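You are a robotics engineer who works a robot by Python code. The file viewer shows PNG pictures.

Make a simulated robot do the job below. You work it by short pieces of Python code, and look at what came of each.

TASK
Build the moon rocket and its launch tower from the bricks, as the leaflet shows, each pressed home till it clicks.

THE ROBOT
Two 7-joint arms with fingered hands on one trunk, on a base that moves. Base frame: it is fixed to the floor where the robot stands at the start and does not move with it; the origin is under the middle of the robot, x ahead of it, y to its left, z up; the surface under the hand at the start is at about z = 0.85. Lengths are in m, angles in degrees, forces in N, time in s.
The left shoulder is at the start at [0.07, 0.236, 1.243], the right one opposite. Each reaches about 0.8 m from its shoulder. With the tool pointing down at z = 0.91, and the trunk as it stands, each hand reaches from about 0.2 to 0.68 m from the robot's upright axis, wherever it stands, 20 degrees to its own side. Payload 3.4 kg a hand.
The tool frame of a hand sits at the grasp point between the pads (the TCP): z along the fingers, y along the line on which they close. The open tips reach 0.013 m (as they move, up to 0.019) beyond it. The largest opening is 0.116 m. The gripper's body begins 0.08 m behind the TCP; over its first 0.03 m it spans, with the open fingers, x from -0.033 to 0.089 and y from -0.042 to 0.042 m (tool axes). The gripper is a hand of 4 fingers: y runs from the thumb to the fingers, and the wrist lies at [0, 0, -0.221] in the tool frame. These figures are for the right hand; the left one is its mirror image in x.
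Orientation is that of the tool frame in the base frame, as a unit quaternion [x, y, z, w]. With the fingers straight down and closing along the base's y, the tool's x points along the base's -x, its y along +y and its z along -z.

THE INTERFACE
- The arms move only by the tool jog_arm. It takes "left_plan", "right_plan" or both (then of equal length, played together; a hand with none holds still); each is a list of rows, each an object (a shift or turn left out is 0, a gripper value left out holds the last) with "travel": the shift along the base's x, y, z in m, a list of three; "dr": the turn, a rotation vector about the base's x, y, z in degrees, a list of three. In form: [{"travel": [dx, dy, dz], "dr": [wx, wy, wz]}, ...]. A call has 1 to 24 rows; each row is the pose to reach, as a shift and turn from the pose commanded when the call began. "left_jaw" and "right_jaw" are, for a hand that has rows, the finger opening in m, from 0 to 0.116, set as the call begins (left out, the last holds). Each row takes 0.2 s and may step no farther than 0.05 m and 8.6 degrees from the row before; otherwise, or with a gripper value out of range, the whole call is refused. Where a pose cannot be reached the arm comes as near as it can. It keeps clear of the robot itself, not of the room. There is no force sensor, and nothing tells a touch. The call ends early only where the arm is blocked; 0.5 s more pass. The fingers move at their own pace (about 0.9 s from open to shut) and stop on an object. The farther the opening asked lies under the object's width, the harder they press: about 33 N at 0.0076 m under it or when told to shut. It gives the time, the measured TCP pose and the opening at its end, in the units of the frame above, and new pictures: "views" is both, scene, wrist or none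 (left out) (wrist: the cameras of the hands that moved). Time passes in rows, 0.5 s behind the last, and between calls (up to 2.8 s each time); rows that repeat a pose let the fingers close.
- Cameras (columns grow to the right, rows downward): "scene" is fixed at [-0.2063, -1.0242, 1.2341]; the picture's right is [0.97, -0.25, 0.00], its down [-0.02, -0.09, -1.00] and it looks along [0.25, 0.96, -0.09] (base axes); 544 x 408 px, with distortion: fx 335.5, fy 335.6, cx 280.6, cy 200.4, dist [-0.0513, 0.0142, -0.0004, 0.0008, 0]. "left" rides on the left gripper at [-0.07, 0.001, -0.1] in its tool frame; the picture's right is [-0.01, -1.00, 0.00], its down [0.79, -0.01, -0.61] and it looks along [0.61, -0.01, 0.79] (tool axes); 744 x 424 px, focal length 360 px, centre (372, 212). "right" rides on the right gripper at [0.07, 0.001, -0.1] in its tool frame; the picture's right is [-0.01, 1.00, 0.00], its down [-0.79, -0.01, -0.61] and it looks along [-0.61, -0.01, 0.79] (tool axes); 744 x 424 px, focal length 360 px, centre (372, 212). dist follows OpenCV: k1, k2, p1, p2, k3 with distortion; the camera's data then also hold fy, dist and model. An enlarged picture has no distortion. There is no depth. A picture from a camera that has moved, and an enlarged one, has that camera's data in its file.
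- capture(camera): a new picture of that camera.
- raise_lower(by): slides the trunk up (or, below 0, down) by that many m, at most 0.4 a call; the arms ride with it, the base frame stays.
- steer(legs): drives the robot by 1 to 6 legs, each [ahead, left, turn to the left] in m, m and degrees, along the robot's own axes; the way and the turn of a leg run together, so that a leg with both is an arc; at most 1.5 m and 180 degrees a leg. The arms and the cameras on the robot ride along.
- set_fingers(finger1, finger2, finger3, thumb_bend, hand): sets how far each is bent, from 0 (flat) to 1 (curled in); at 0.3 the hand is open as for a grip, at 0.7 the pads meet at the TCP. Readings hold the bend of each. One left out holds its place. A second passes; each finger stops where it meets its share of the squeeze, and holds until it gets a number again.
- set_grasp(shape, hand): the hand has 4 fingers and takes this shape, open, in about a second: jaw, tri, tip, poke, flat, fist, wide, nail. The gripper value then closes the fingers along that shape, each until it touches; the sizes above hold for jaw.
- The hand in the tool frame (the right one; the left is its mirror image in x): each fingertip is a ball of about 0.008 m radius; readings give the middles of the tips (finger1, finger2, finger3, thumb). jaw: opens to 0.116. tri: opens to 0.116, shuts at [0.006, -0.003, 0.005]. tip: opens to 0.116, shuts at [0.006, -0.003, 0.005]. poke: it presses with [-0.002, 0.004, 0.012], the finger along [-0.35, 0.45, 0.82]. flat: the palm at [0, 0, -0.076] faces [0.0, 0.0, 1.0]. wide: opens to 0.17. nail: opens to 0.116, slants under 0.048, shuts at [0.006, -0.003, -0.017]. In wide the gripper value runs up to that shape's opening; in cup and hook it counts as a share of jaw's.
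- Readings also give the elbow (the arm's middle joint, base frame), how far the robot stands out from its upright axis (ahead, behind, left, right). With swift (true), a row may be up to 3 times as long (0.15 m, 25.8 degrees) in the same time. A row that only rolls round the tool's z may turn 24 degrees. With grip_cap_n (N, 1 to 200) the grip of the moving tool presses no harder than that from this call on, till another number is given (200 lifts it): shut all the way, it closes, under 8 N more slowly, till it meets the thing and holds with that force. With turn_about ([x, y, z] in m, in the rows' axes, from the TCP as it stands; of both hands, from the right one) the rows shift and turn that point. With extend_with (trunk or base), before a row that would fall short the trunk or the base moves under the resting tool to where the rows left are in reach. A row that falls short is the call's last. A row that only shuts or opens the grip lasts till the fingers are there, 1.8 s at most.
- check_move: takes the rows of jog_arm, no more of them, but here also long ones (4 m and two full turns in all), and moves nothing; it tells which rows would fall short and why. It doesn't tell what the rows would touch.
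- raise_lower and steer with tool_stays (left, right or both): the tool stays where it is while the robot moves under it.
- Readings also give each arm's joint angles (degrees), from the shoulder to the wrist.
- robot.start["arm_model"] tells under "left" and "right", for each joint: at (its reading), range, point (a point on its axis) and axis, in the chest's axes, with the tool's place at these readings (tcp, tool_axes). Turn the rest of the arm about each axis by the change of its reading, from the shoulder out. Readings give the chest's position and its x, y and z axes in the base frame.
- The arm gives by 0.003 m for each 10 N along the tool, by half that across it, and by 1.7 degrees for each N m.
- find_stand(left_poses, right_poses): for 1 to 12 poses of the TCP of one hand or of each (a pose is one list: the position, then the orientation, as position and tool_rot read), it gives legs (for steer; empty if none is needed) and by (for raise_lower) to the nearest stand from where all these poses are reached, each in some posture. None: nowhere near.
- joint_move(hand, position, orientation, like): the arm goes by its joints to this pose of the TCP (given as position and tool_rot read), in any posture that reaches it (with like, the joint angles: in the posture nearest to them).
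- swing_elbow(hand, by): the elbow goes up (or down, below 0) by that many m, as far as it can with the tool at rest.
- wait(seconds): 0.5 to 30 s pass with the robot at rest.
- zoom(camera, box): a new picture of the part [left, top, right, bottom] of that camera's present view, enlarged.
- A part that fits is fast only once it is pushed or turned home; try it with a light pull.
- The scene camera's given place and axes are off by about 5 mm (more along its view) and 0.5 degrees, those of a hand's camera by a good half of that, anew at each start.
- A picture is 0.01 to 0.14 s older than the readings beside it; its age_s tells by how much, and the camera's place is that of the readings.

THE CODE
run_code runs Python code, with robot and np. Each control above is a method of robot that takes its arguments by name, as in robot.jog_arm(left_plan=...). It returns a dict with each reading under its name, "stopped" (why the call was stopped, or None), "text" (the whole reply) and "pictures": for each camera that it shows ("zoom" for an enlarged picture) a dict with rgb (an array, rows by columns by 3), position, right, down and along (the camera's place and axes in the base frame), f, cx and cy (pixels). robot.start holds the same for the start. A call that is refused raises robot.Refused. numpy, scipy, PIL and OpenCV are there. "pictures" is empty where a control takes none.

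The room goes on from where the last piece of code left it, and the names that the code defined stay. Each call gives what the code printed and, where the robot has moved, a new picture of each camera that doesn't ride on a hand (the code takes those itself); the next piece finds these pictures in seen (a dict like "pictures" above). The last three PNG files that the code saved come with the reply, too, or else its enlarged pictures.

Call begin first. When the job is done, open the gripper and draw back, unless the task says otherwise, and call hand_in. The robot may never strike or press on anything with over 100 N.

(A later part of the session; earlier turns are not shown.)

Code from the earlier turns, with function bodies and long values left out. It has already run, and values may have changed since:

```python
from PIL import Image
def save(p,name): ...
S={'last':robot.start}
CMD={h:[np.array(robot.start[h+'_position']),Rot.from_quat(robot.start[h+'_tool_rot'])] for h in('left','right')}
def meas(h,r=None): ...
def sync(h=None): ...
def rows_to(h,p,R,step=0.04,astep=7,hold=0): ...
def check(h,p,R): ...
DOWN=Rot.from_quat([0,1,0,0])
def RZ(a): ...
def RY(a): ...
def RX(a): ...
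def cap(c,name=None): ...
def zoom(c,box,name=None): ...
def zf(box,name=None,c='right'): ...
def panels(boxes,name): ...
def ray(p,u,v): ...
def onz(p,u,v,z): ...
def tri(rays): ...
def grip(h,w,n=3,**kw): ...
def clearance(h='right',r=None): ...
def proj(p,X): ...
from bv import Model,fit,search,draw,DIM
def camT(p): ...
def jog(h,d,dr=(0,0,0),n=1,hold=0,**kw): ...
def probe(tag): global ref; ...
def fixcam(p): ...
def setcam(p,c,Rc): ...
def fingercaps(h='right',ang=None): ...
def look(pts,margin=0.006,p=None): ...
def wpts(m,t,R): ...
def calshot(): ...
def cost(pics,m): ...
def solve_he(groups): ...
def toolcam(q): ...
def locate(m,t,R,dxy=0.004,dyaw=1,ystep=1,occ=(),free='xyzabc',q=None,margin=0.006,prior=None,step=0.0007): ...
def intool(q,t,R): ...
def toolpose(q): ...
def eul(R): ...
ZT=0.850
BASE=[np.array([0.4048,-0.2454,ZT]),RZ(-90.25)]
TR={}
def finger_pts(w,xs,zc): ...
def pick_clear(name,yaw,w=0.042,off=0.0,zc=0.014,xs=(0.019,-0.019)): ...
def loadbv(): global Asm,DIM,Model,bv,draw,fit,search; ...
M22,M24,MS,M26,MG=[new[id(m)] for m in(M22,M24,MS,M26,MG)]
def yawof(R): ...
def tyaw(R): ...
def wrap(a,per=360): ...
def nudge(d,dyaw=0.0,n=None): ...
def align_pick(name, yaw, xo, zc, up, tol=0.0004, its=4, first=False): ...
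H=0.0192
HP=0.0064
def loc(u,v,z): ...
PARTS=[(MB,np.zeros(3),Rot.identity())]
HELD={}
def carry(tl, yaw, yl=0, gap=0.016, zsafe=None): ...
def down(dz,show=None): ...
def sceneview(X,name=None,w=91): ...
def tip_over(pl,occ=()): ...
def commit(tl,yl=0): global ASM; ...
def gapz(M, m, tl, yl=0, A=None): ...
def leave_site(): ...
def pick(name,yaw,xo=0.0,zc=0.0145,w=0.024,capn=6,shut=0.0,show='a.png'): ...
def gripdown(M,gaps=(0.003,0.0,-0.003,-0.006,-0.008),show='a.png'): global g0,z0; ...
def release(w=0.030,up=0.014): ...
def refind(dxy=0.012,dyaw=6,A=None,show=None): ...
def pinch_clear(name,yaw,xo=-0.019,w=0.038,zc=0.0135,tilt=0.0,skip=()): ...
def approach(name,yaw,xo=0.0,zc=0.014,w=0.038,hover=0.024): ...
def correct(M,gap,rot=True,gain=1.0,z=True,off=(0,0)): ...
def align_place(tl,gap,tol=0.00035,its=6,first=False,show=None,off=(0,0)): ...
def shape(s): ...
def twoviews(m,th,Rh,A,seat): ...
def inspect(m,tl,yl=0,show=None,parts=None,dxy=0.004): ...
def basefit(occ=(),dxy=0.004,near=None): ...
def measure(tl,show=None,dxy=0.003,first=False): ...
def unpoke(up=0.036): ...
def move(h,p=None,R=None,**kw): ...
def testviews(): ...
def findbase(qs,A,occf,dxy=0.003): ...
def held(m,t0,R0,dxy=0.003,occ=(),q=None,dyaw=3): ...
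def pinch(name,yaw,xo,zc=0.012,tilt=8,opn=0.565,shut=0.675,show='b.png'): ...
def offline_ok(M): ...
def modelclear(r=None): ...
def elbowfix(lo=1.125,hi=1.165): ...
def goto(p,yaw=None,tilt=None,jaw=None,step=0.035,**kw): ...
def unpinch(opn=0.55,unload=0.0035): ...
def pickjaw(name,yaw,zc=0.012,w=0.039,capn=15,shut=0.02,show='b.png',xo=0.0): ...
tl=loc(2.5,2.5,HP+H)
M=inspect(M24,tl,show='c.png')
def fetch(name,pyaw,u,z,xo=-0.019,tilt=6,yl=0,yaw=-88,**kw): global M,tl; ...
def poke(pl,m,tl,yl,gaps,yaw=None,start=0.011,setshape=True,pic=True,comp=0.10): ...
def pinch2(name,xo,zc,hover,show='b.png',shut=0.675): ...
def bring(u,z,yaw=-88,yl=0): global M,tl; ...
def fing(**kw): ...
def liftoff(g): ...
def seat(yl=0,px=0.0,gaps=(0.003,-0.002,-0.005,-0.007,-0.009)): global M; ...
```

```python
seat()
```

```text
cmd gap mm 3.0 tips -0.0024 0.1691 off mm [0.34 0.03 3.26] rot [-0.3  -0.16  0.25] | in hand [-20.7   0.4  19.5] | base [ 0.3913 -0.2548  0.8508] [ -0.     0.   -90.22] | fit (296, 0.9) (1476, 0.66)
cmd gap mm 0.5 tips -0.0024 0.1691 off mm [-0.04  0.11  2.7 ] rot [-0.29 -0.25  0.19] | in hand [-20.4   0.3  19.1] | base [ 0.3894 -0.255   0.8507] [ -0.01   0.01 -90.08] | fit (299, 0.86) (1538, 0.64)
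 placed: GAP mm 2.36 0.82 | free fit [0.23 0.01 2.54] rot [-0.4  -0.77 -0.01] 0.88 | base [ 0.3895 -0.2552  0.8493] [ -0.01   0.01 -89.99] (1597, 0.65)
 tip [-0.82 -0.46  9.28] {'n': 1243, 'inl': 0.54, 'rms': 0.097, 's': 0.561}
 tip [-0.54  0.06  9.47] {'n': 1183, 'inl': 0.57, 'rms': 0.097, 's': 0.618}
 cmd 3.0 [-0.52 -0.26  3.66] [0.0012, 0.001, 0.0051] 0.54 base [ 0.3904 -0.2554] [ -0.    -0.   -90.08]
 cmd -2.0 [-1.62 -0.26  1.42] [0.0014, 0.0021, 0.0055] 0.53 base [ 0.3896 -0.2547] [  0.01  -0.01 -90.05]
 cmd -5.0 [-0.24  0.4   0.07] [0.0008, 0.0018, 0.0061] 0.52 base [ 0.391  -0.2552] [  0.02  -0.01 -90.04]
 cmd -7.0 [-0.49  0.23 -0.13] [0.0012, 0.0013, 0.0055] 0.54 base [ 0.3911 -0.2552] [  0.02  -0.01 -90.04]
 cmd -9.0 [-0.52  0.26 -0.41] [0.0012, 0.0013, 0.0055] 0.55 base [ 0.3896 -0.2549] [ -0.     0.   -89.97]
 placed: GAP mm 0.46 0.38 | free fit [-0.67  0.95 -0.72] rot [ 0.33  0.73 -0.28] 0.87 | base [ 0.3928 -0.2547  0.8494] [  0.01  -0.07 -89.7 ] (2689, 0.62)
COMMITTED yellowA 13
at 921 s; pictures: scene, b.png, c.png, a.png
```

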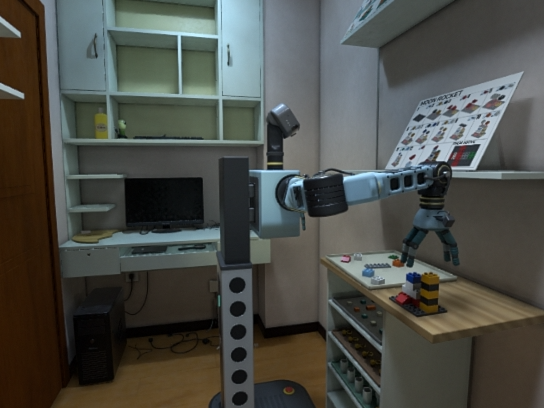

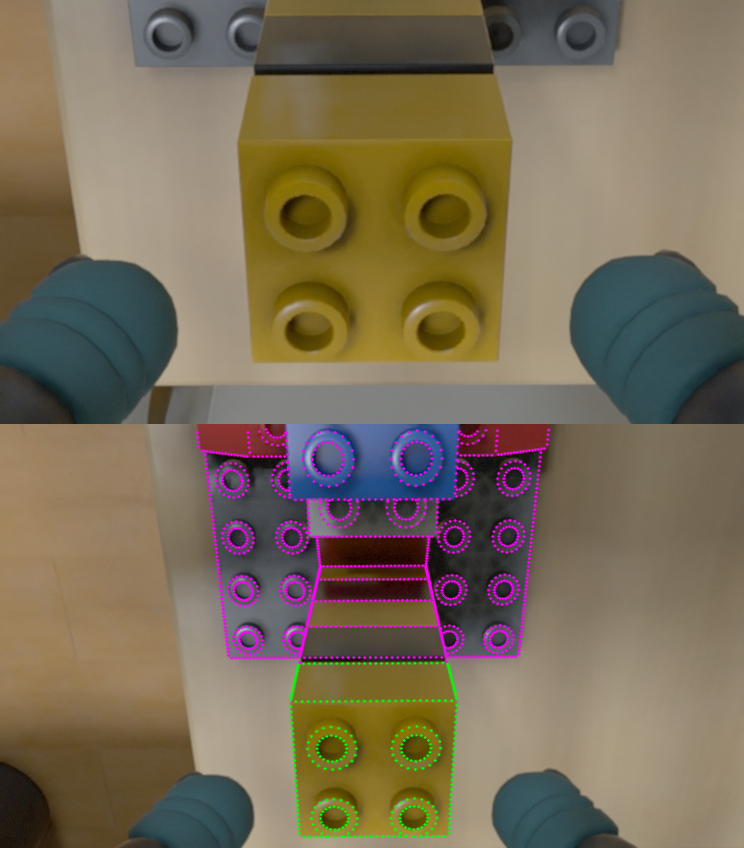

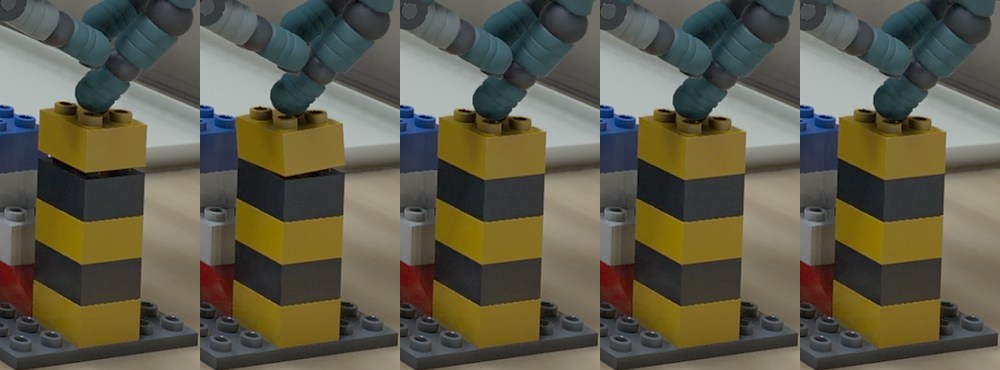

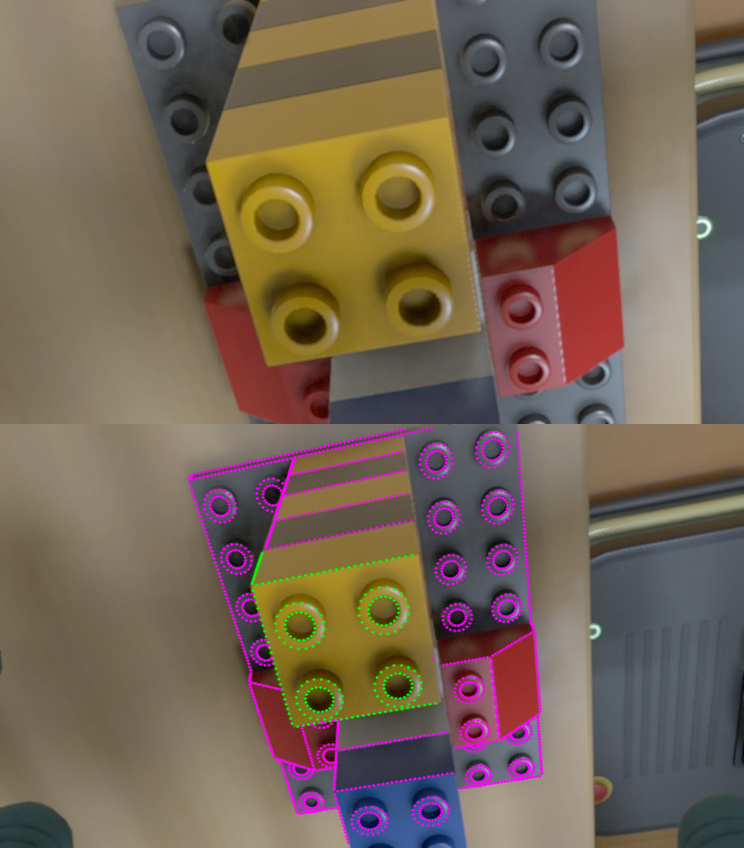

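```python
def findbase(qs,A,occf,dxy=0.003):
    best=None
    for dx,dy,st in ((dxy,1,0.0007),(0.010,5,0.001)):
        tb,Rb=BASE; occ=occf(tb,Rb)
        tb,Rb,s=search(qs[0],A,tb,Rb,dxy=dx,dyaw=dy,ystep=1,occ=occ,step=st); occ=occf(tb,Rb)
        tb,Rb,ib=fit(qs,A,tb,Rb,free='xyzc',rngs=(.0015,.001,.001),occ=occ)
        tb,Rb,ib=fit(qs,A,tb,Rb,rngs=(.001,.0008,.0005,.0003),occ=occf(tb,Rb),prior=[1,1,1,.004,.004,1]); ib['s']=s
        if best is None or ib['inl']>best[2]['inl']: best=(tb,Rb,ib)
        if ib['inl']>0.52: break
    tb,Rb,ib=best
    if ib['inl']>0.42 and np.abs(eul(Rb)[:2]).max()<1.0: BASE[:]=[np.array([tb[0],tb[1],0.5*(tb[2]+ZT)]),RZ(yawof(Rb))]
    return best
leave_site(); grip('right',0.05)
pinch('whiteC',20,-0.019,tilt=6,opn=0.57); bring(2.5,HP+4*H); seat()
```

```text
clear [(11.1, 'rim'), (22.5, 'rim')]
 pick whiteC d mm [-0.39  0.59  1.57] dyaw 0.25 {'n': 316, 'inl': 0.78, 'rms': 0.084, 's': 0.702}
 pick whiteC d mm [0.5  0.05 0.37] dyaw 0.28 {'n': 317, 'inl': 0.78, 'rms': 0.084, 's': 0.663}
 pick whiteC d mm [ 0.83 -0.68 -0.87] dyaw 0.37 {'n': 310, 'inl': 0.8, 'rms': 0.09, 's': 0.684}
 pick whiteC d mm [0.08 0.13 0.7 ] dyaw -0.16 {'n': 310, 'inl': 0.81, 'rms': 0.084, 's': 0.649}
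 held: tool mm [-20.28   0.15  18.65] rot [ 0.14  0.33 -0.28] {'n': 299, 'inl': 0.82, 'rms': 0.078, 's': 0.692}
 lifted to [ 0.3778 -0.0775  0.8641] [[-0.0186, 0.0222, 0.0077], [-0.0192, -0.0216, 0.0076]]
hand yaw -89.4 [72.5, 100.9, -67.6, 120.5, 101.1, -90.9, 19.8]
 off mm [-0.93 -0.59 16.31] rot [-0.06  0.1   0.1 ] | in hand [-20.2   0.2  18.7] | base [ 0.3928 -0.2556  0.8511] [ -0.     0.19 -89.62] | fit (302, 0.9) (1750, 0.63)
 off mm [ 0.16 -0.11 15.71] rot [-0.05  0.19  0.12] | in hand [-20.2   0.2  18.7] | base [ 0.3919 -0.2548  0.8497] [ -0.12   0.06 -89.78] | fit (296, 0.88) (1796, 0.6)
 off mm [0.14 0.6  6.69] rot [-0.04  0.05  0.09] | in hand [-20.2   0.2  18.6] | base [ 0.3918 -0.2551  0.8502] [ -0.09   0.21 -89.76] | fit (297, 0.93) (1680, 0.61)
 off mm [0.14 0.39 6.77] rot [-0.02  0.11  0.11] | in hand [-20.2   0.2  18.6] | base [ 0.3919 -0.2553  0.85  ] [ -0.1    0.12 -89.79] | fit (298, 0.94) (1688, 0.61)
cmd gap mm 3.0 tips -0.0015 0.1688 off mm [ 0.   -0.09  3.37] rot [-0.    0.1   0.09] | in hand [-20.1   0.2  18.5] | base [ 0.393  -0.2562  0.8498] [ -0.01   0.03 -89.77] | fit (300, 0.86) (1658, 0.6)
cmd gap mm 0.5 tips -0.0015 0.1688 off mm [ 0.02 -0.1   2.83] rot [ 0.09 -0.11  0.11] | in hand [-20.1   0.3  17.9] | base [ 0.3925 -0.2562  0.8499] [ -0.05   0.18 -89.79] | fit (299, 0.87) (1650, 0.61)
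 placed: GAP mm 3.29 0.84 | free fit [ 0.24 -0.07  3.05] rot [ 0.16 -0.3  -0.03] 0.91 | base [ 0.3927 -0.256   0.8512] [ -0.1   -0.02 -89.77] (2189, 0.62)
 tip [ 1.02  0.35 10.19] {'n': 1081, 'inl': 0.61, 'rms': 0.096, 's': 0.608}
 tip [-0.15  0.52 10.62] {'n': 1162, 'inl': 0.62, 'rms': 0.095, 's': 0.608}
 cmd 3.0 [-0.43  0.09  3.38] [0.0001, 0.0017, 0.0059] 0.63 base [ 0.392  -0.2564] [  0.02  -0.15 -89.85]
 cmd -2.0 [-1.05  0.96  1.71] [0.0011, 0.0011, 0.0057] 0.59 base [ 0.3924 -0.2555] [  0.    -0.05 -89.78]
 cmd -5.0 [-0.26 -0.01 -0.08] [0.0006, 0.0023, 0.0045] 0.62 base [ 0.3909 -0.255 ] [  0.    -0.06 -89.75]
 cmd -7.0 [-0.65  0.17 -0.64] [0.0006, 0.0023, 0.0045] 0.61 base [ 0.391  -0.2551] [  0.02  -0.08 -89.75]
 cmd -9.0 [-0.48  0.08 -0.43] [0.0006, 0.0023, 0.0045] 0.6 base [ 0.3928 -0.2551] [ -0.01  -0.12 -89.74]
 placed: GAP mm -0.25 0.79 | free fit [-0.61  0.31 -1.05] rot [ 0.5   0.89 -0.07] 0.83 | base [ 0.3943 -0.2553  0.8507] [ -0.07  -0.14 -90.59] (1793, 0.71)
COMMITTED whiteC 14
at 987 s; pictures: scene, b.png, c.png, a.png
```

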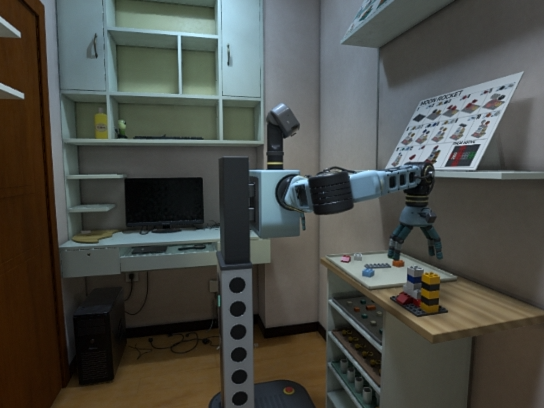

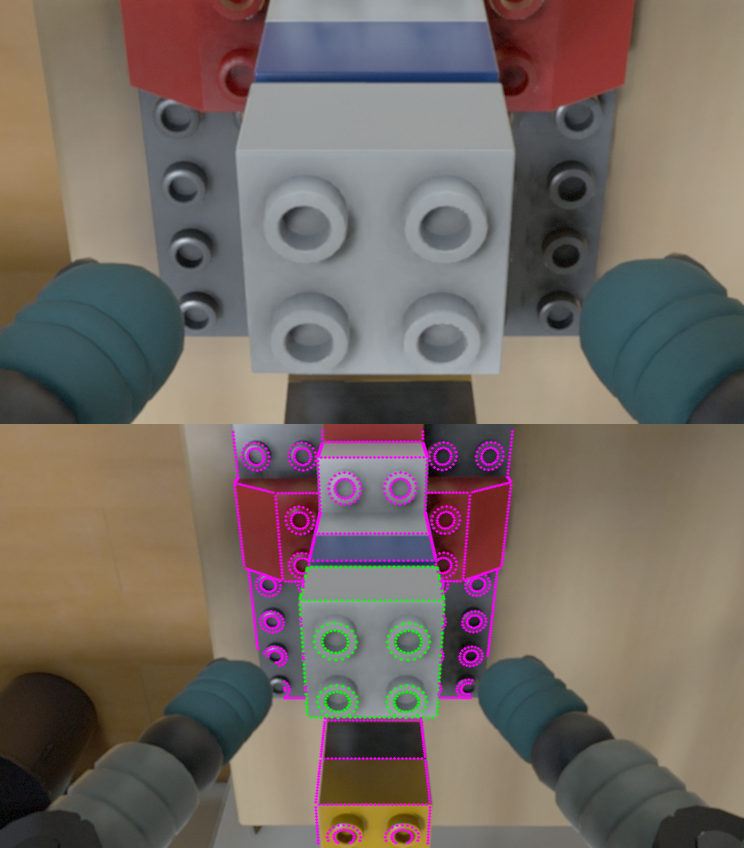

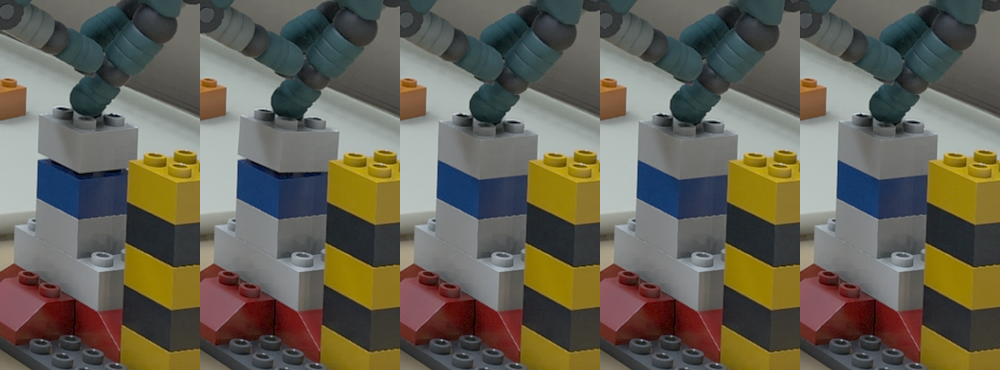

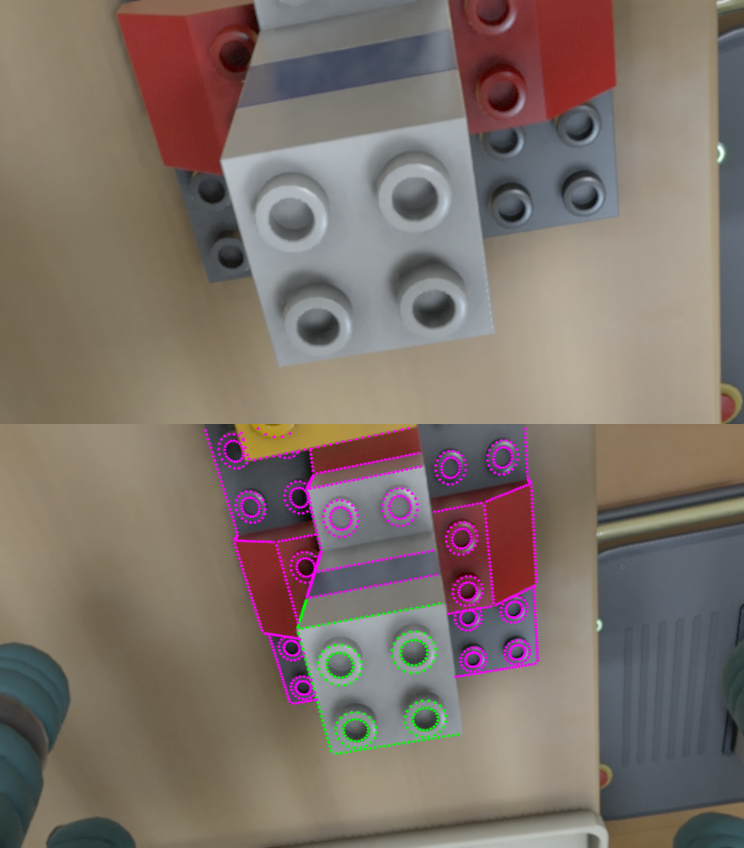

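```python
leave_site(); goto([0.45,0.03,0.912],-8.5,0)
shape('nail'); r=grip('right',0.041,n=4); print(r['right_grip_width'],r['right_fingertips'])
def fingercaps(h='right',ang=None):
    p,R=meas(h); caps=[]; nail=S['last'][h+'_shape']=='nail'
    for tip in S['last'][h+'_fingertips']:
        tip=np.array(tip); s=np.sign(tip[1]); kn=np.array([tip[0],s*(0.047+0.25*(abs(tip[1])-0.024)),-0.042]); rt=np.array([tip[0],s*0.028,-0.085])
        if nail: kn=np.array([tip[0],s*0.062,-0.052])
        for t in np.linspace(0,1,14): caps.append((p+R.apply(tip+(kn-tip)*t),0.0095+0.003*t))
        for t in np.linspace(0,1,10): caps.append((p+R.apply(kn+(rt-kn)*t),0.0135))
    return caps
print(pick_clear('gray26',-8.5,w=0.06,zc=0.008))
# zc here = TCP height over the tray - 5 mm
q,t,R=approach('gray26',-8.5,xo=0,zc=-0.005,w=None,hover=0.015); draw(q,[(M26,t,R)],'a.png')
sceneview(t+[0,0,0.02],'b.png'); cap('right','c.png');
```

```text
0.0401 [[0.0188, 0.0267, -0.0159], [-0.019, 0.0268, -0.0163], [-0.019, -0.0271, -0.0159], [0.0196, -0.0267, -0.0164]]
(np.float64(36.1), 'whiteB')
 pick gray26 d mm [-0.45 -0.81  1.34] dyaw 0.37 {'n': 712, 'inl': 0.75, 'rms': 0.093, 's': 0.469}
 pick gray26 d mm [ 0.05 -0.1   1.27] dyaw -0.03 {'n': 712, 'inl': 0.77, 'rms': 0.096, 's': 0.613}
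 pick gray26 d mm [-0.43  0.22 -0.44] dyaw -0.13 {'n': 714, 'inl': 0.78, 'rms': 0.092, 's': 0.562}
at 1005 s; pictures: scene, a.png, b.png, c.png
```

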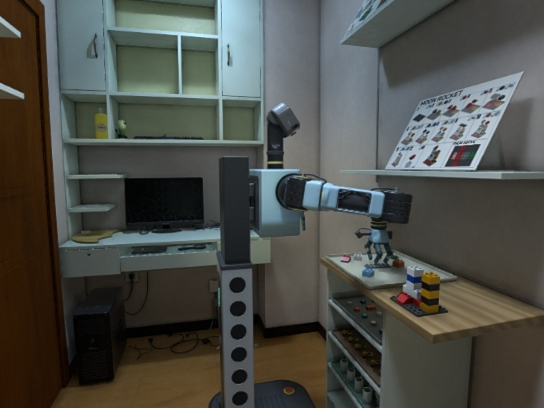

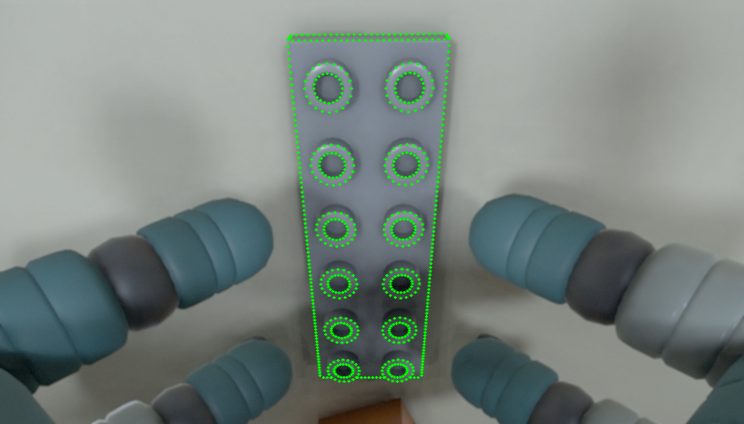

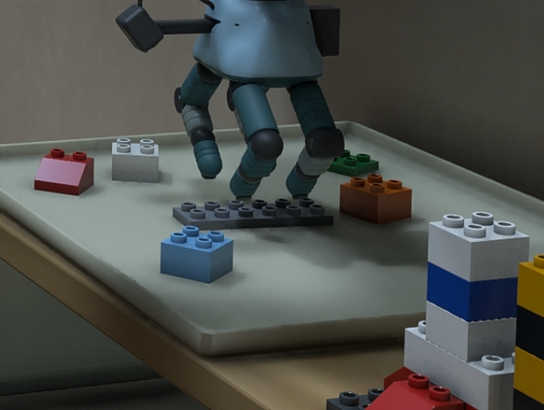

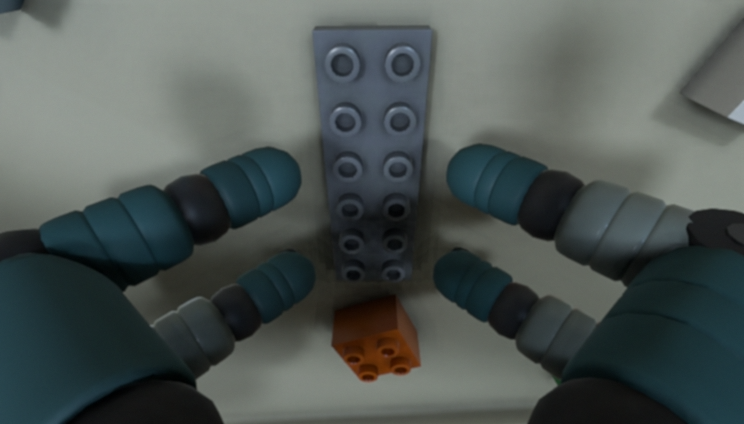

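```python
def lower_to_tray(name,hs):
    m=TR[name][0]; t,R,inf,q=locate(*TR[name],dxy=0.003,prior=[1,1,1,.002,.002,1]); h0=(toolpose(q)[0]-t)[2]; z0=CMD['right'][0][2]
    for h in hs:
        jog('right',[0,0,h-(h0+CMD['right'][0][2]-z0)],n=3,hold=1)
        t,R,inf,q=locate(*TR[name],dxy=0.003,prior=[1,1,1,.002,.002,1]); d=toolpose(q)[0]-t
        print(h*1000,(d*1000).round(2),inf['inl'],np.array(S['last']['right_fingertips']).round(4)[:,2])
        if d[2]-h>0.0013: break
    return q,t,R
q,t,R=lower_to_tray('gray26',(0.0,-0.004,-0.006,-0.008,-0.0095)); draw(q,[(M26,t,R)],'a.png'); sceneview(t+[0,0,0.02],'b.png');
```

```text
0.0 [ 0.25 -0.26 -0.18] 0.75 [-0.0159 -0.0163 -0.0159 -0.0164]
-4.0 [ 0.86  0.35 -4.14] 0.71 [-0.0159 -0.0163 -0.0159 -0.0164]
-6.0 [ 0.72 -0.42 -6.04] 0.74 [-0.0159 -0.0163 -0.0159 -0.0164]
-8.0 [ 0.73 -0.01 -6.57] 0.74 [-0.0157 -0.016  -0.0159 -0.0164]
at 1008 s; pictures: scene, a.png, b.png
```

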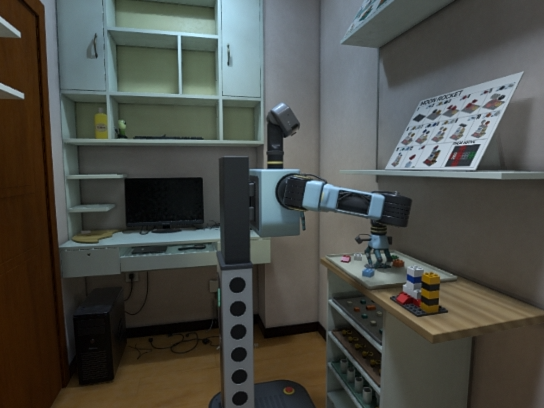

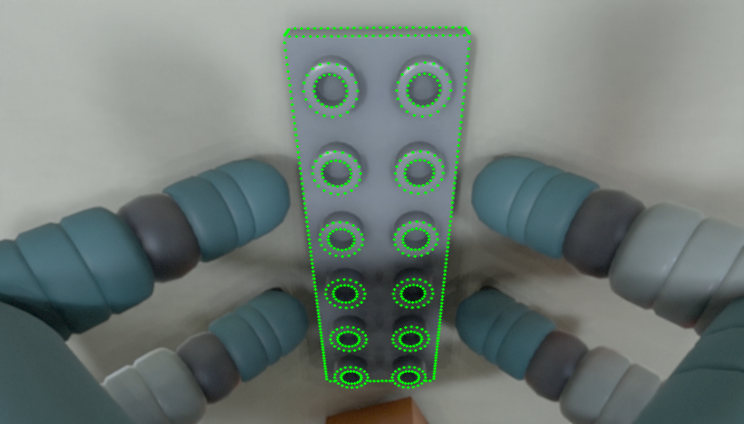

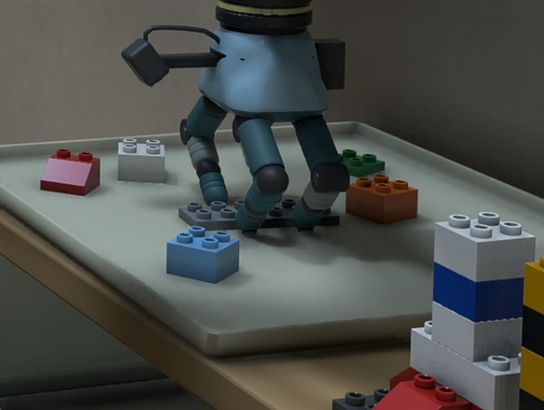

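```python
a,b=intool(q,t,R); print(a*1000)
r=grip('right',0.0,n=5,grip_cap_n=5); print(r['right_grip_width'],r['right_fingertips'])
a,b,q,t,R=held(M26,a,b); ims=[draw(q,[(M26,t,R)])]
jog('right',[0,0,0.016],n=2,hold=1); a,b,q,t,R=held(M26,a,b); print(t,S['last']['right_fingertips']); ims.append(draw(q,[(M26,t,R)]))
Image.fromarray(np.vstack(ims)).save('a.png'); sceneview(t+[0,0,0.01],'b.png');
```

```text
[ 0.7163 -0.1242 -6.5698]
0.0228 [[0.019, 0.0185, -0.0192], [-0.0194, 0.0184, -0.0194], [-0.0193, -0.0174, -0.0184], [0.0191, -0.0183, -0.019]]
 held: tool mm [ 0.1   0.5  -5.54] rot [ 0.31 -0.23 -0.55] {'n': 572, 'inl': 0.8, 'rms': 0.096, 's': 0.601}
 held: tool mm [ 0.01  0.31 -5.05] rot [ 0.38 -0.44 -0.42] {'n': 570, 'inl': 0.78, 'rms': 0.091, 's': 0.6}
[0.4773 0.0892 0.8667] [[0.0184, 0.0178, -0.0187], [-0.0194, 0.0184, -0.0194], [-0.0181, -0.0182, -0.0183], [0.0191, -0.0177, -0.0178]]
at 1011 s; pictures: scene, a.png, b.png
```

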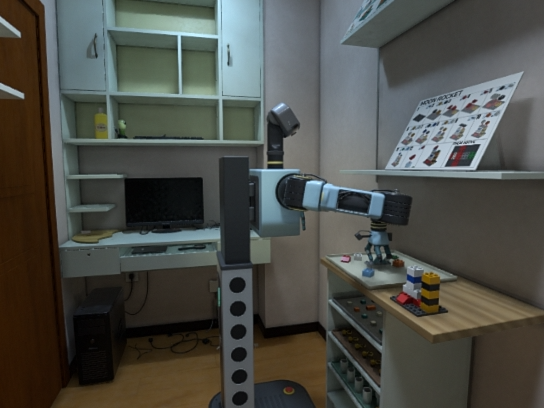

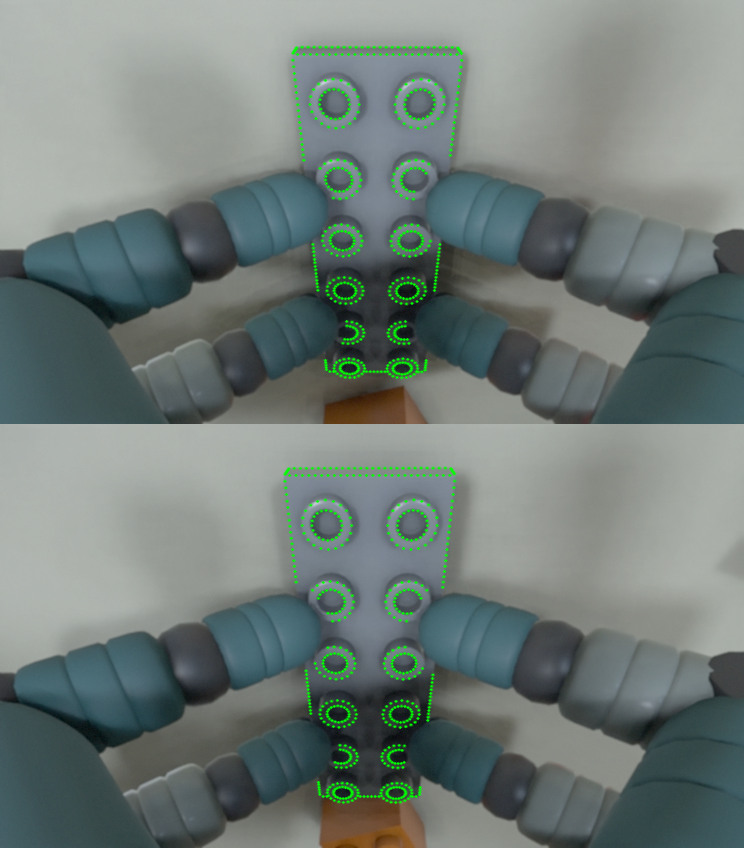

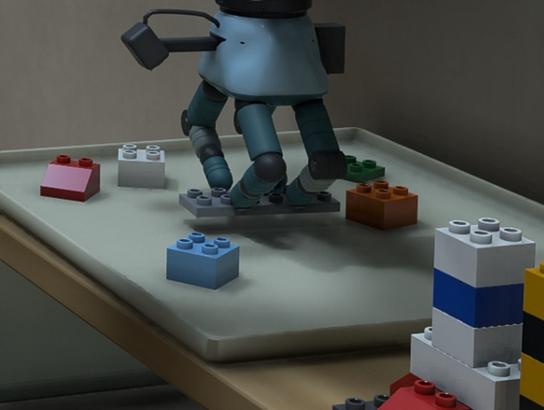

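```python
HELD.clear(); HELD.update(m=M26,t=a,R=b,name='gray26',yl=0); TR.pop('gray26')
p=CMD['right'][0].copy(); goto([p[0],p[1],0.89],step=0.008); goto([0.42,0.0,0.895],-40,step=0.015)
a,b,q,t,R=held(M26,a,b); HELD.update(t=a,R=b)
assert t[2]>0.89 and abs(a[2]+0.005)<0.0015
tl=loc(4.5,2.5,HP+5*H); seatw=BASE[0]+BASE[1].apply(tl); yw=yawof(BASE[1])-yawof(DOWN*b); Rt=RZ(yw)*DOWN; end=seatw+[0,0,0.02]-Rt.apply(a)
goto([0.40,-0.06,0.91],yw,step=0.015); goto([0.40,-0.08,end[2]+0.005],step=0.015); goto([end[0],end[1],end[2]+0.005],step=0.015)
M=align_place(tl,0.016,tol=0.0008,first=True,its=3); correct(M,0.0068,rot=False)
M=align_place(tl,0.0066,tol=0.0005,show='a.png',its=4); sceneview(seatw,'b.png');
```

```text
held: tool mm [-0.09  0.31 -4.92] rot [ 0.44 -0.37 -0.22] {'n': 574, 'inl': 0.76, 'rms': 0.101, 's': 0.504}
 off mm [-0.46 -1.04 23.87] rot [ 0.41 -0.61  0.24] | in hand [ 0.1  0.3 -4.9] | base [ 0.3944 -0.255   0.8502] [ -0.03   0.04 -90.64] | fit (576, 0.84) (1028, 0.77)
 off mm [ 0.11  0.18 15.34] rot [-0.02 -0.06 -0.35] | in hand [ 0.1  0.2 -4.8] | base [ 0.3943 -0.2552  0.8497] [ -0.07   0.08 -90.65] | fit (571, 0.83) (1130, 0.74)
 off mm [0.08 0.27 7.53] rot [ 0.04 -0.07 -0.31] | in hand [ 0.1  0.2 -4.8] | base [ 0.3944 -0.2553  0.8505] [ -0.03   0.11 -90.66] | fit (574, 0.82) (1165, 0.76)
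 off mm [0.03 0.11 6.69] rot [ 0.03 -0.11 -0.34] | in hand [ 0.1  0.3 -4.8] | base [ 0.395  -0.2555  0.8511] [ -0.05   0.06 -90.56] | fit (575, 0.83) (1173, 0.77)
at 1027 s; pictures: scene, a.png, b.png
```

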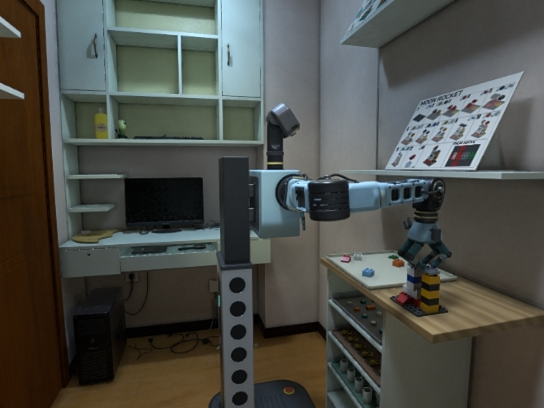

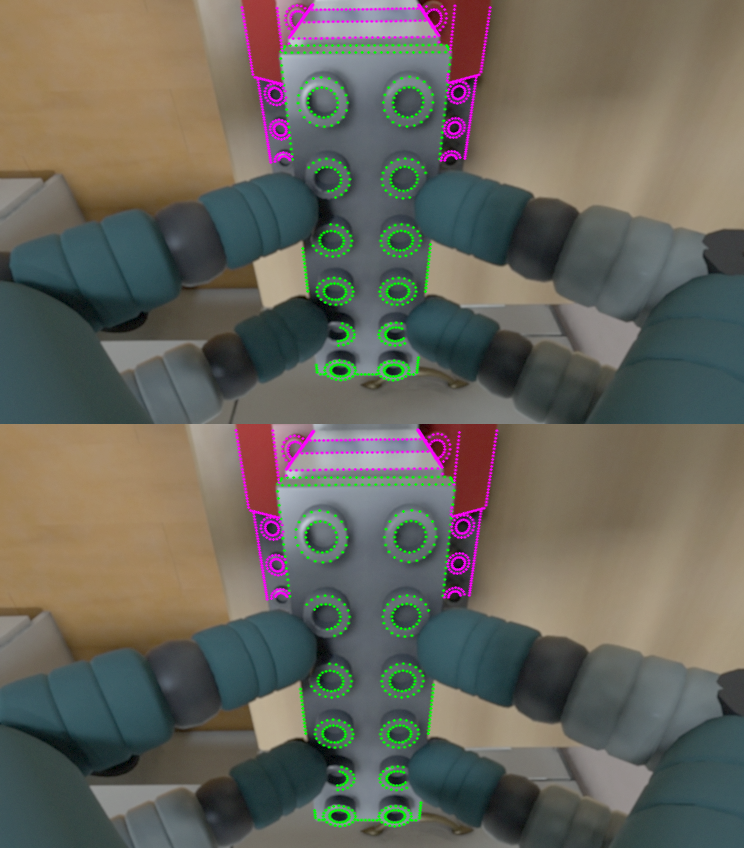

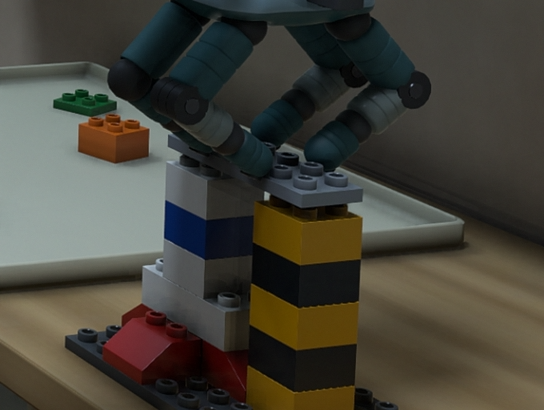

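```python
nudge([0,0,-0.0008],0.3); M=measure(tl)
z0=CMD['right'][0][2]; g0=M['e'][2]; ims=[]
for g in (0.003,0.0,-0.003,-0.006):
    M=down((g0+CMD['right'][0][2]-z0)-g,'a.png'); ims.append(sceneview(seatw)['rgb'][80:300,130:400])
    if np.linalg.norm(M['e'][:2])>0.0009: break
Image.fromarray((255*(np.hstack(ims)/255)**0.6).astype(np.uint8)).save('b.png')
```

```text
off mm [ 0.01 -0.03  5.04] rot [-0.03 -0.11  0.09] | in hand [ 0.1  0.3 -4.8] | base [ 0.3949 -0.2561  0.8507] [ -0.07  -0.01 -90.6 ] | fit (568, 0.81) (1190, 0.77)
cmd gap mm 3.0 tips -0.0181 0.0222 off mm [-0.12 -0.15  3.91] rot [-0.01 -0.17  0.21] | in hand [ 0.1  0.2 -4.9] | base [ 0.3946 -0.2556  0.8503] [  0.04  -0.06 -90.73] | fit (573, 0.81) (1167, 0.78)
cmd gap mm 0.0 tips -0.0182 0.0219 off mm [-0.11  0.03  3.14] rot [ 0.05 -0.22  0.13] | in hand [ 0.1  0.3 -5. ] | base [ 0.3958 -0.2548  0.8509] [ -0.04  -0.07 -90.64] | fit (573, 0.76) (1190, 0.76)
cmd gap mm -3.0 tips -0.0186 0.0228 off mm [-0.14  0.02  2.91] rot [ 0.12 -0.21  0.07] | in hand [ 0.1  0.4 -5.4] | base [ 0.3946 -0.2558  0.8502] [ -0.04  -0.02 -90.7 ] | fit (565, 0.75) (1251, 0.77)
cmd gap mm -6.0 tips -0.0186 0.0232 off mm [-0.07 -0.04  2.58] rot [ 0.19 -0.28  0.03] | in hand [ 0.   0.5 -5.7] | base [ 0.3947 -0.256   0.8494] [ -0.02  -0.04 -90.63] | fit (571, 0.78) (1202, 0.77)
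at 1030 s; pictures: scene, a.png, b.png
```

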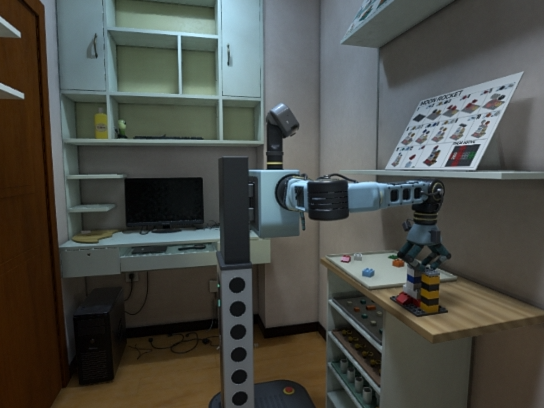

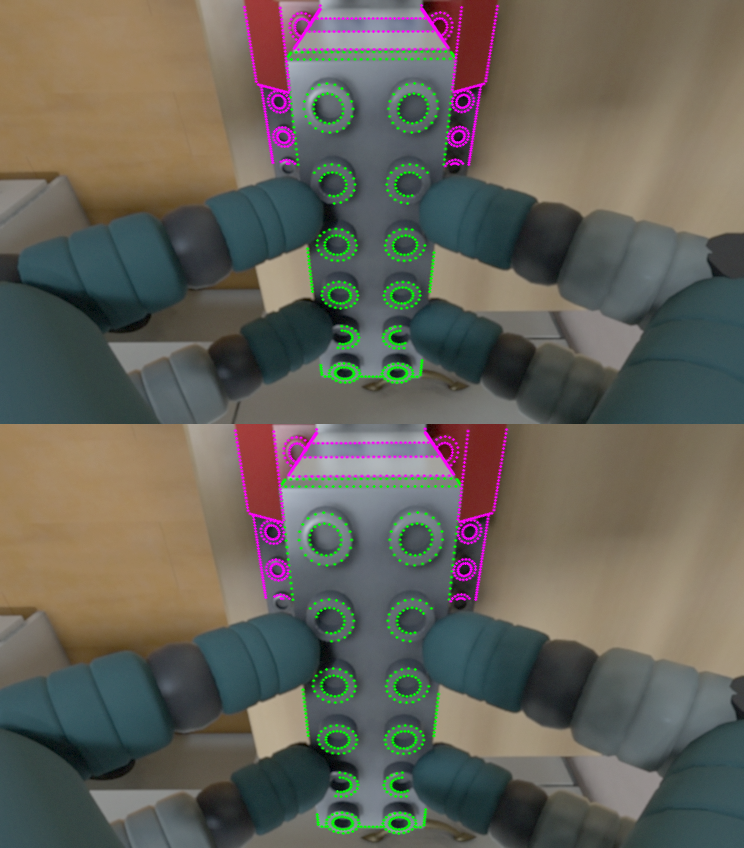

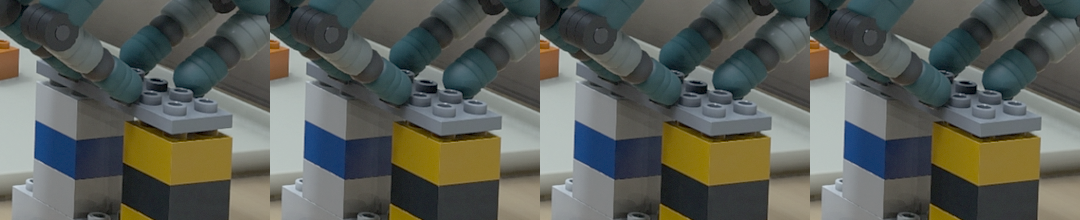

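```python
ims=[]; last=M['e'][2]
for g in (-0.009,-0.011,-0.013,-0.015):
    M=down((g0+CMD['right'][0][2]-z0)-g,'a.png'); ims.append(sceneview(seatw)['rgb'][80:300,130:400])
    if np.linalg.norm(M['e'][:2])>0.0009 or HELD['t'][2]<-0.009: break
    if last<0.0005 and M['e'][2]<0.0005: break
    last=M['e'][2]
Image.fromarray((255*(np.hstack(ims)/255)**0.6).astype(np.uint8)).save('b.png')
```

```text
cmd gap mm -9.0 tips -0.0186 0.0236 off mm [-0.13 -0.01 -0.2 ] rot [ 0.22 -0.32  0.02] | in hand [ 0.   0.6 -5.9] | base [ 0.3947 -0.2562  0.8506] [ -0.07  -0.05 -90.8 ] | fit (573, 0.77) (1211, 0.76)
cmd gap mm -11.0 tips -0.0186 0.0236 off mm [-0.07  0.01 -0.31] rot [ 0.27 -0.33  0.02] | in hand [ 0.   0.7 -6. ] | base [ 0.3946 -0.2562  0.8505] [ -0.05  -0.07 -90.77] | fit (571, 0.83) (1207, 0.78)
at 1032 s; pictures: scene, a.png, b.png
```

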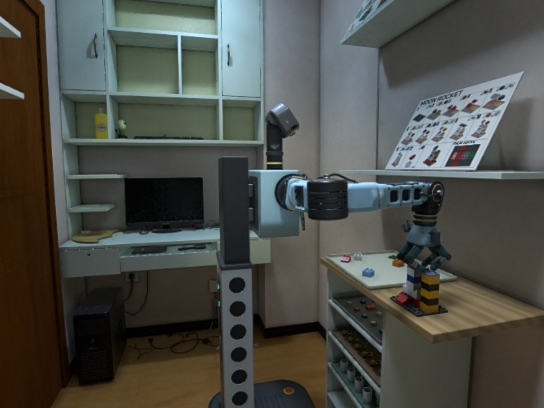

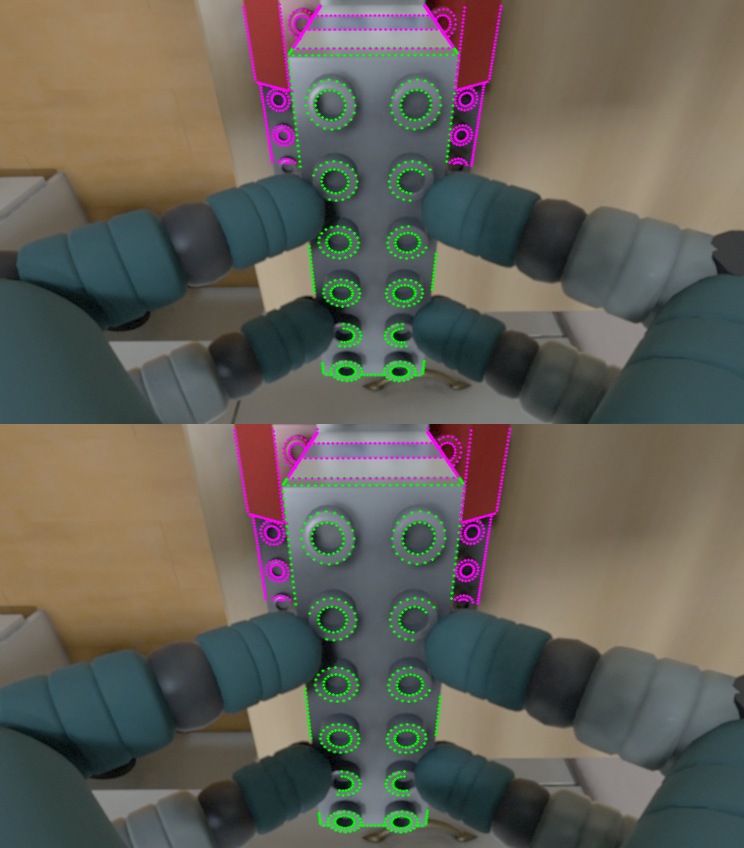

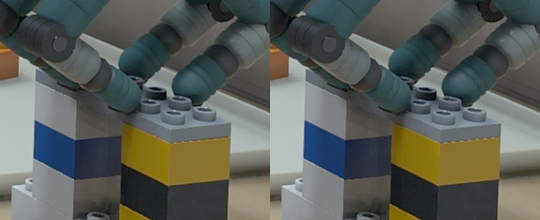

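```python
jog('right',[0,0,0.0105],n=14,hold=2); grip('right',0.034,n=3); grip('right',0.046,n=3); nudge([0,0,0.035],n=6)
shape('jaw'); M=inspect(M26,tl,show='a.png'); sceneview(seatw-[0,0,0.02],'b.png')
assert -0.0015<M['gap']<0.0007; commit(tl)
```

```text
placed: GAP mm -0.3 0.77 | free fit [-0.08  0.05 -0.13] rot [ 0.3  -0.27  0.06] 0.84 | base [ 0.3945 -0.2546  0.8499] [ -0.06   0.08 -90.56] (1534, 0.74)
at 1040 s; pictures: scene, a.png, b.png
```

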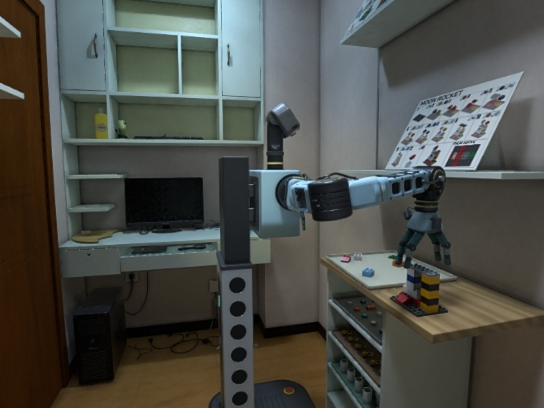

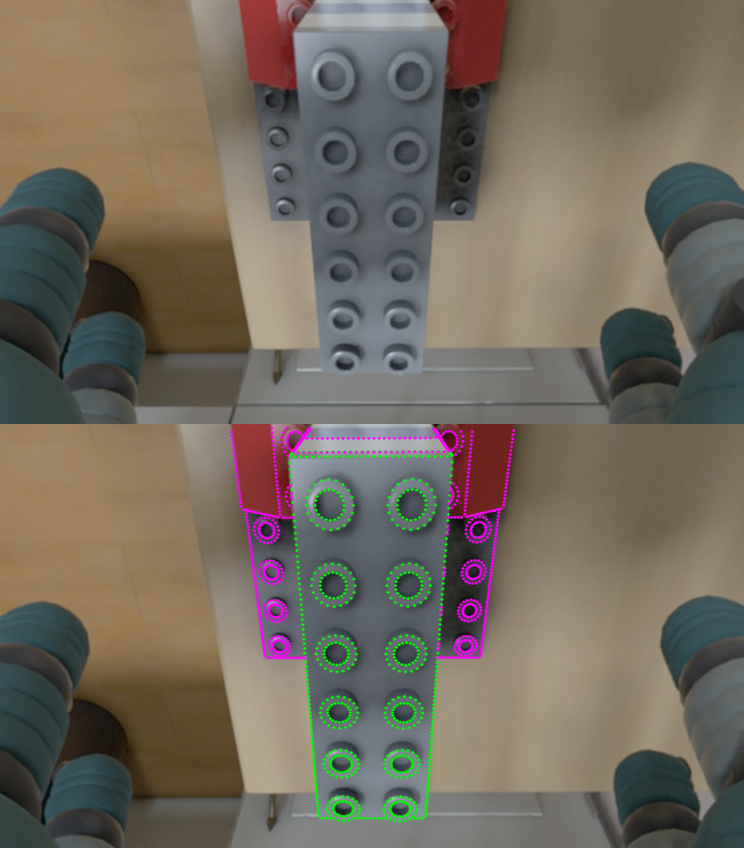

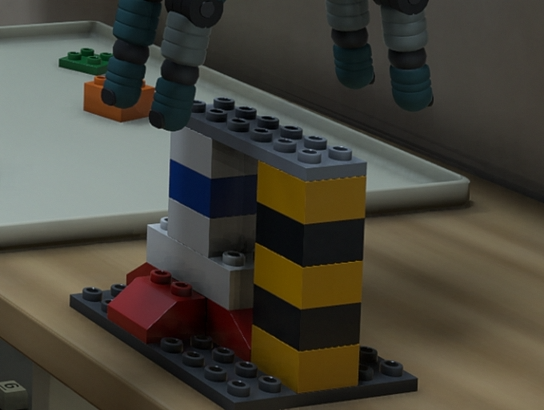

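```python
Z6=2*HP+5*H
leave_site(); grip('right',0.05,grip_cap_n=18)
pinch('orange',14,-0.019,tilt=6,opn=0.57); bring(6.5,Z6); seat()
```

```text
clear [(61.6, 'green'), (42.0, 'whiteB')]
 pick orange d mm [-0.31 -1.4   1.81] dyaw 0.16 {'n': 316, 'inl': 0.82, 'rms': 0.07, 's': 0.75}
 pick orange d mm [ 0.3  -0.9   0.65] dyaw 0.16 {'n': 316, 'inl': 0.81, 'rms': 0.072, 's': 0.803}
 pick orange d mm [-0.21  0.14  0.15] dyaw -0.18 {'n': 318, 'inl': 0.81, 'rms': 0.07, 's': 0.784}
 pick orange d mm [-0.61  0.31 -0.76] dyaw -0.27 {'n': 310, 'inl': 0.82, 'rms': 0.074, 's': 0.764}
 pick orange d mm [-0.06  0.    1.16] dyaw 0.24 {'n': 310, 'inl': 0.87, 'rms': 0.081, 's': 0.763}
 pick orange d mm [ 0.68  0.68 -0.24] dyaw 0.09 {'n': 310, 'inl': 0.86, 'rms': 0.08, 's': 0.759}
 held: tool mm [-21.28   0.14  19.99] rot [ 0.2  -0.03 -0.22] {'n': 297, 'inl': 0.85, 'rms': 0.088, 's': 0.724}
 lifted to [0.5604 0.077  0.8632] [[-0.0189, 0.0221, 0.0068], [-0.0193, -0.0224, 0.007]]
hand yaw -90.3 [86.5, 101.3, -75.9, 109.3, 100.2, -99.0, 9.5]
 off mm [-0.42 -1.38 16.7 ] rot [ 0.01 -0.05  0.11] | in hand [-21.2   0.1  20. ] | base [ 0.3953 -0.2564  0.8506] [ -0.02  -0.14 -90.5 ] | fit (294, 0.85) (1006, 0.65)
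 off mm [ 0.02 -0.04 15.85] rot [ 0.01 -0.04  0.15] | in hand [-21.2   0.1  19.9] | base [ 0.394  -0.2565  0.8502] [ -0.03  -0.13 -90.49] | fit (292, 0.87) (974, 0.66)
 off mm [0.1  0.02 6.79] rot [-0.   -0.07  0.16] | in hand [-21.3   0.2  20.1] | base [ 0.3929 -0.256   0.8497] [ -0.1   -0.1  -90.53] | fit (293, 0.84) (905, 0.71)
cmd gap mm 3.0 tips -0.0024 0.169 off mm [0.27 0.8  3.73] rot [ 0.06 -0.12  0.17] | in hand [-21.4   0.3  19.8] | base [ 0.3942 -0.2556  0.8507] [ -0.04  -0.04 -90.51] | fit (298, 0.88) (918, 0.72)
cmd gap mm 0.5 tips -0.0024 0.169 off mm [ 0.1  -0.09  2.76] rot [ 0.08 -0.23 -0.08] | in hand [-21.1   0.3  19.2] | base [ 0.3946 -0.2553  0.8506] [  0.    -0.1  -90.19] | fit (297, 0.73) (914, 0.72)
 placed: GAP mm 2.62 0.75 | free fit [ 0.66 -0.02  2.6 ] rot [ 0.25 -1.47 -0.02] 0.91 | base [ 0.3946 -0.2547  0.8498] [ -0.13  -0.09 -90.23] (1023, 0.68)
 tip [-0.75 -0.65  9.59] {'n': 1130, 'inl': 0.69, 'rms': 0.096, 's': 0.594}
 tip [ 0.35 -0.24  9.75] {'n': 1156, 'inl': 0.66, 'rms': 0.099, 's': 0.602}
 cmd 3.0 [ 0.11 -0.41  3.89] [0.0007, 0.0012, 0.0057] 0.69 base [ 0.3946 -0.2563] [ -0.12  -0.22 -90.11]
 cmd -2.0 [-0.89 -0.3   2.17] [0.0009, 0.0016, 0.0055] 0.64 base [ 0.3961 -0.2558] [ -0.05  -0.08 -90.18]
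 cmd -5.0 [-0.04  0.36 -0.42] [0.0025, 0.0019, 0.0051] 0.67 base [ 0.3947 -0.2551] [ -0.03  -0.23 -90.13]
 cmd -7.0 [ 0.58 -0.07  0.07] [0.0005, 0.0023, 0.0049] 0.7 base [ 0.3936 -0.2556] [ -0.15  -0.23 -90.15]
 cmd -9.0 [ 0.22  0.34 -0.5 ] [0.0013, 0.0019, 0.0047] 0.69 base [ 0.3937 -0.2557] [ -0.12  -0.21 -90.16]
 placed: GAP mm -0.37 0.77 | free fit [-0.77  0.41 -1.37] rot [ 0.86  0.93 -0.12] 0.87 | base [ 0.3951 -0.256   0.8499] [ -0.07  -0.2  -90.19] (2751, 0.68)
COMMITTED orange 16
at 1109 s; pictures: scene, b.png, c.png, a.png
```

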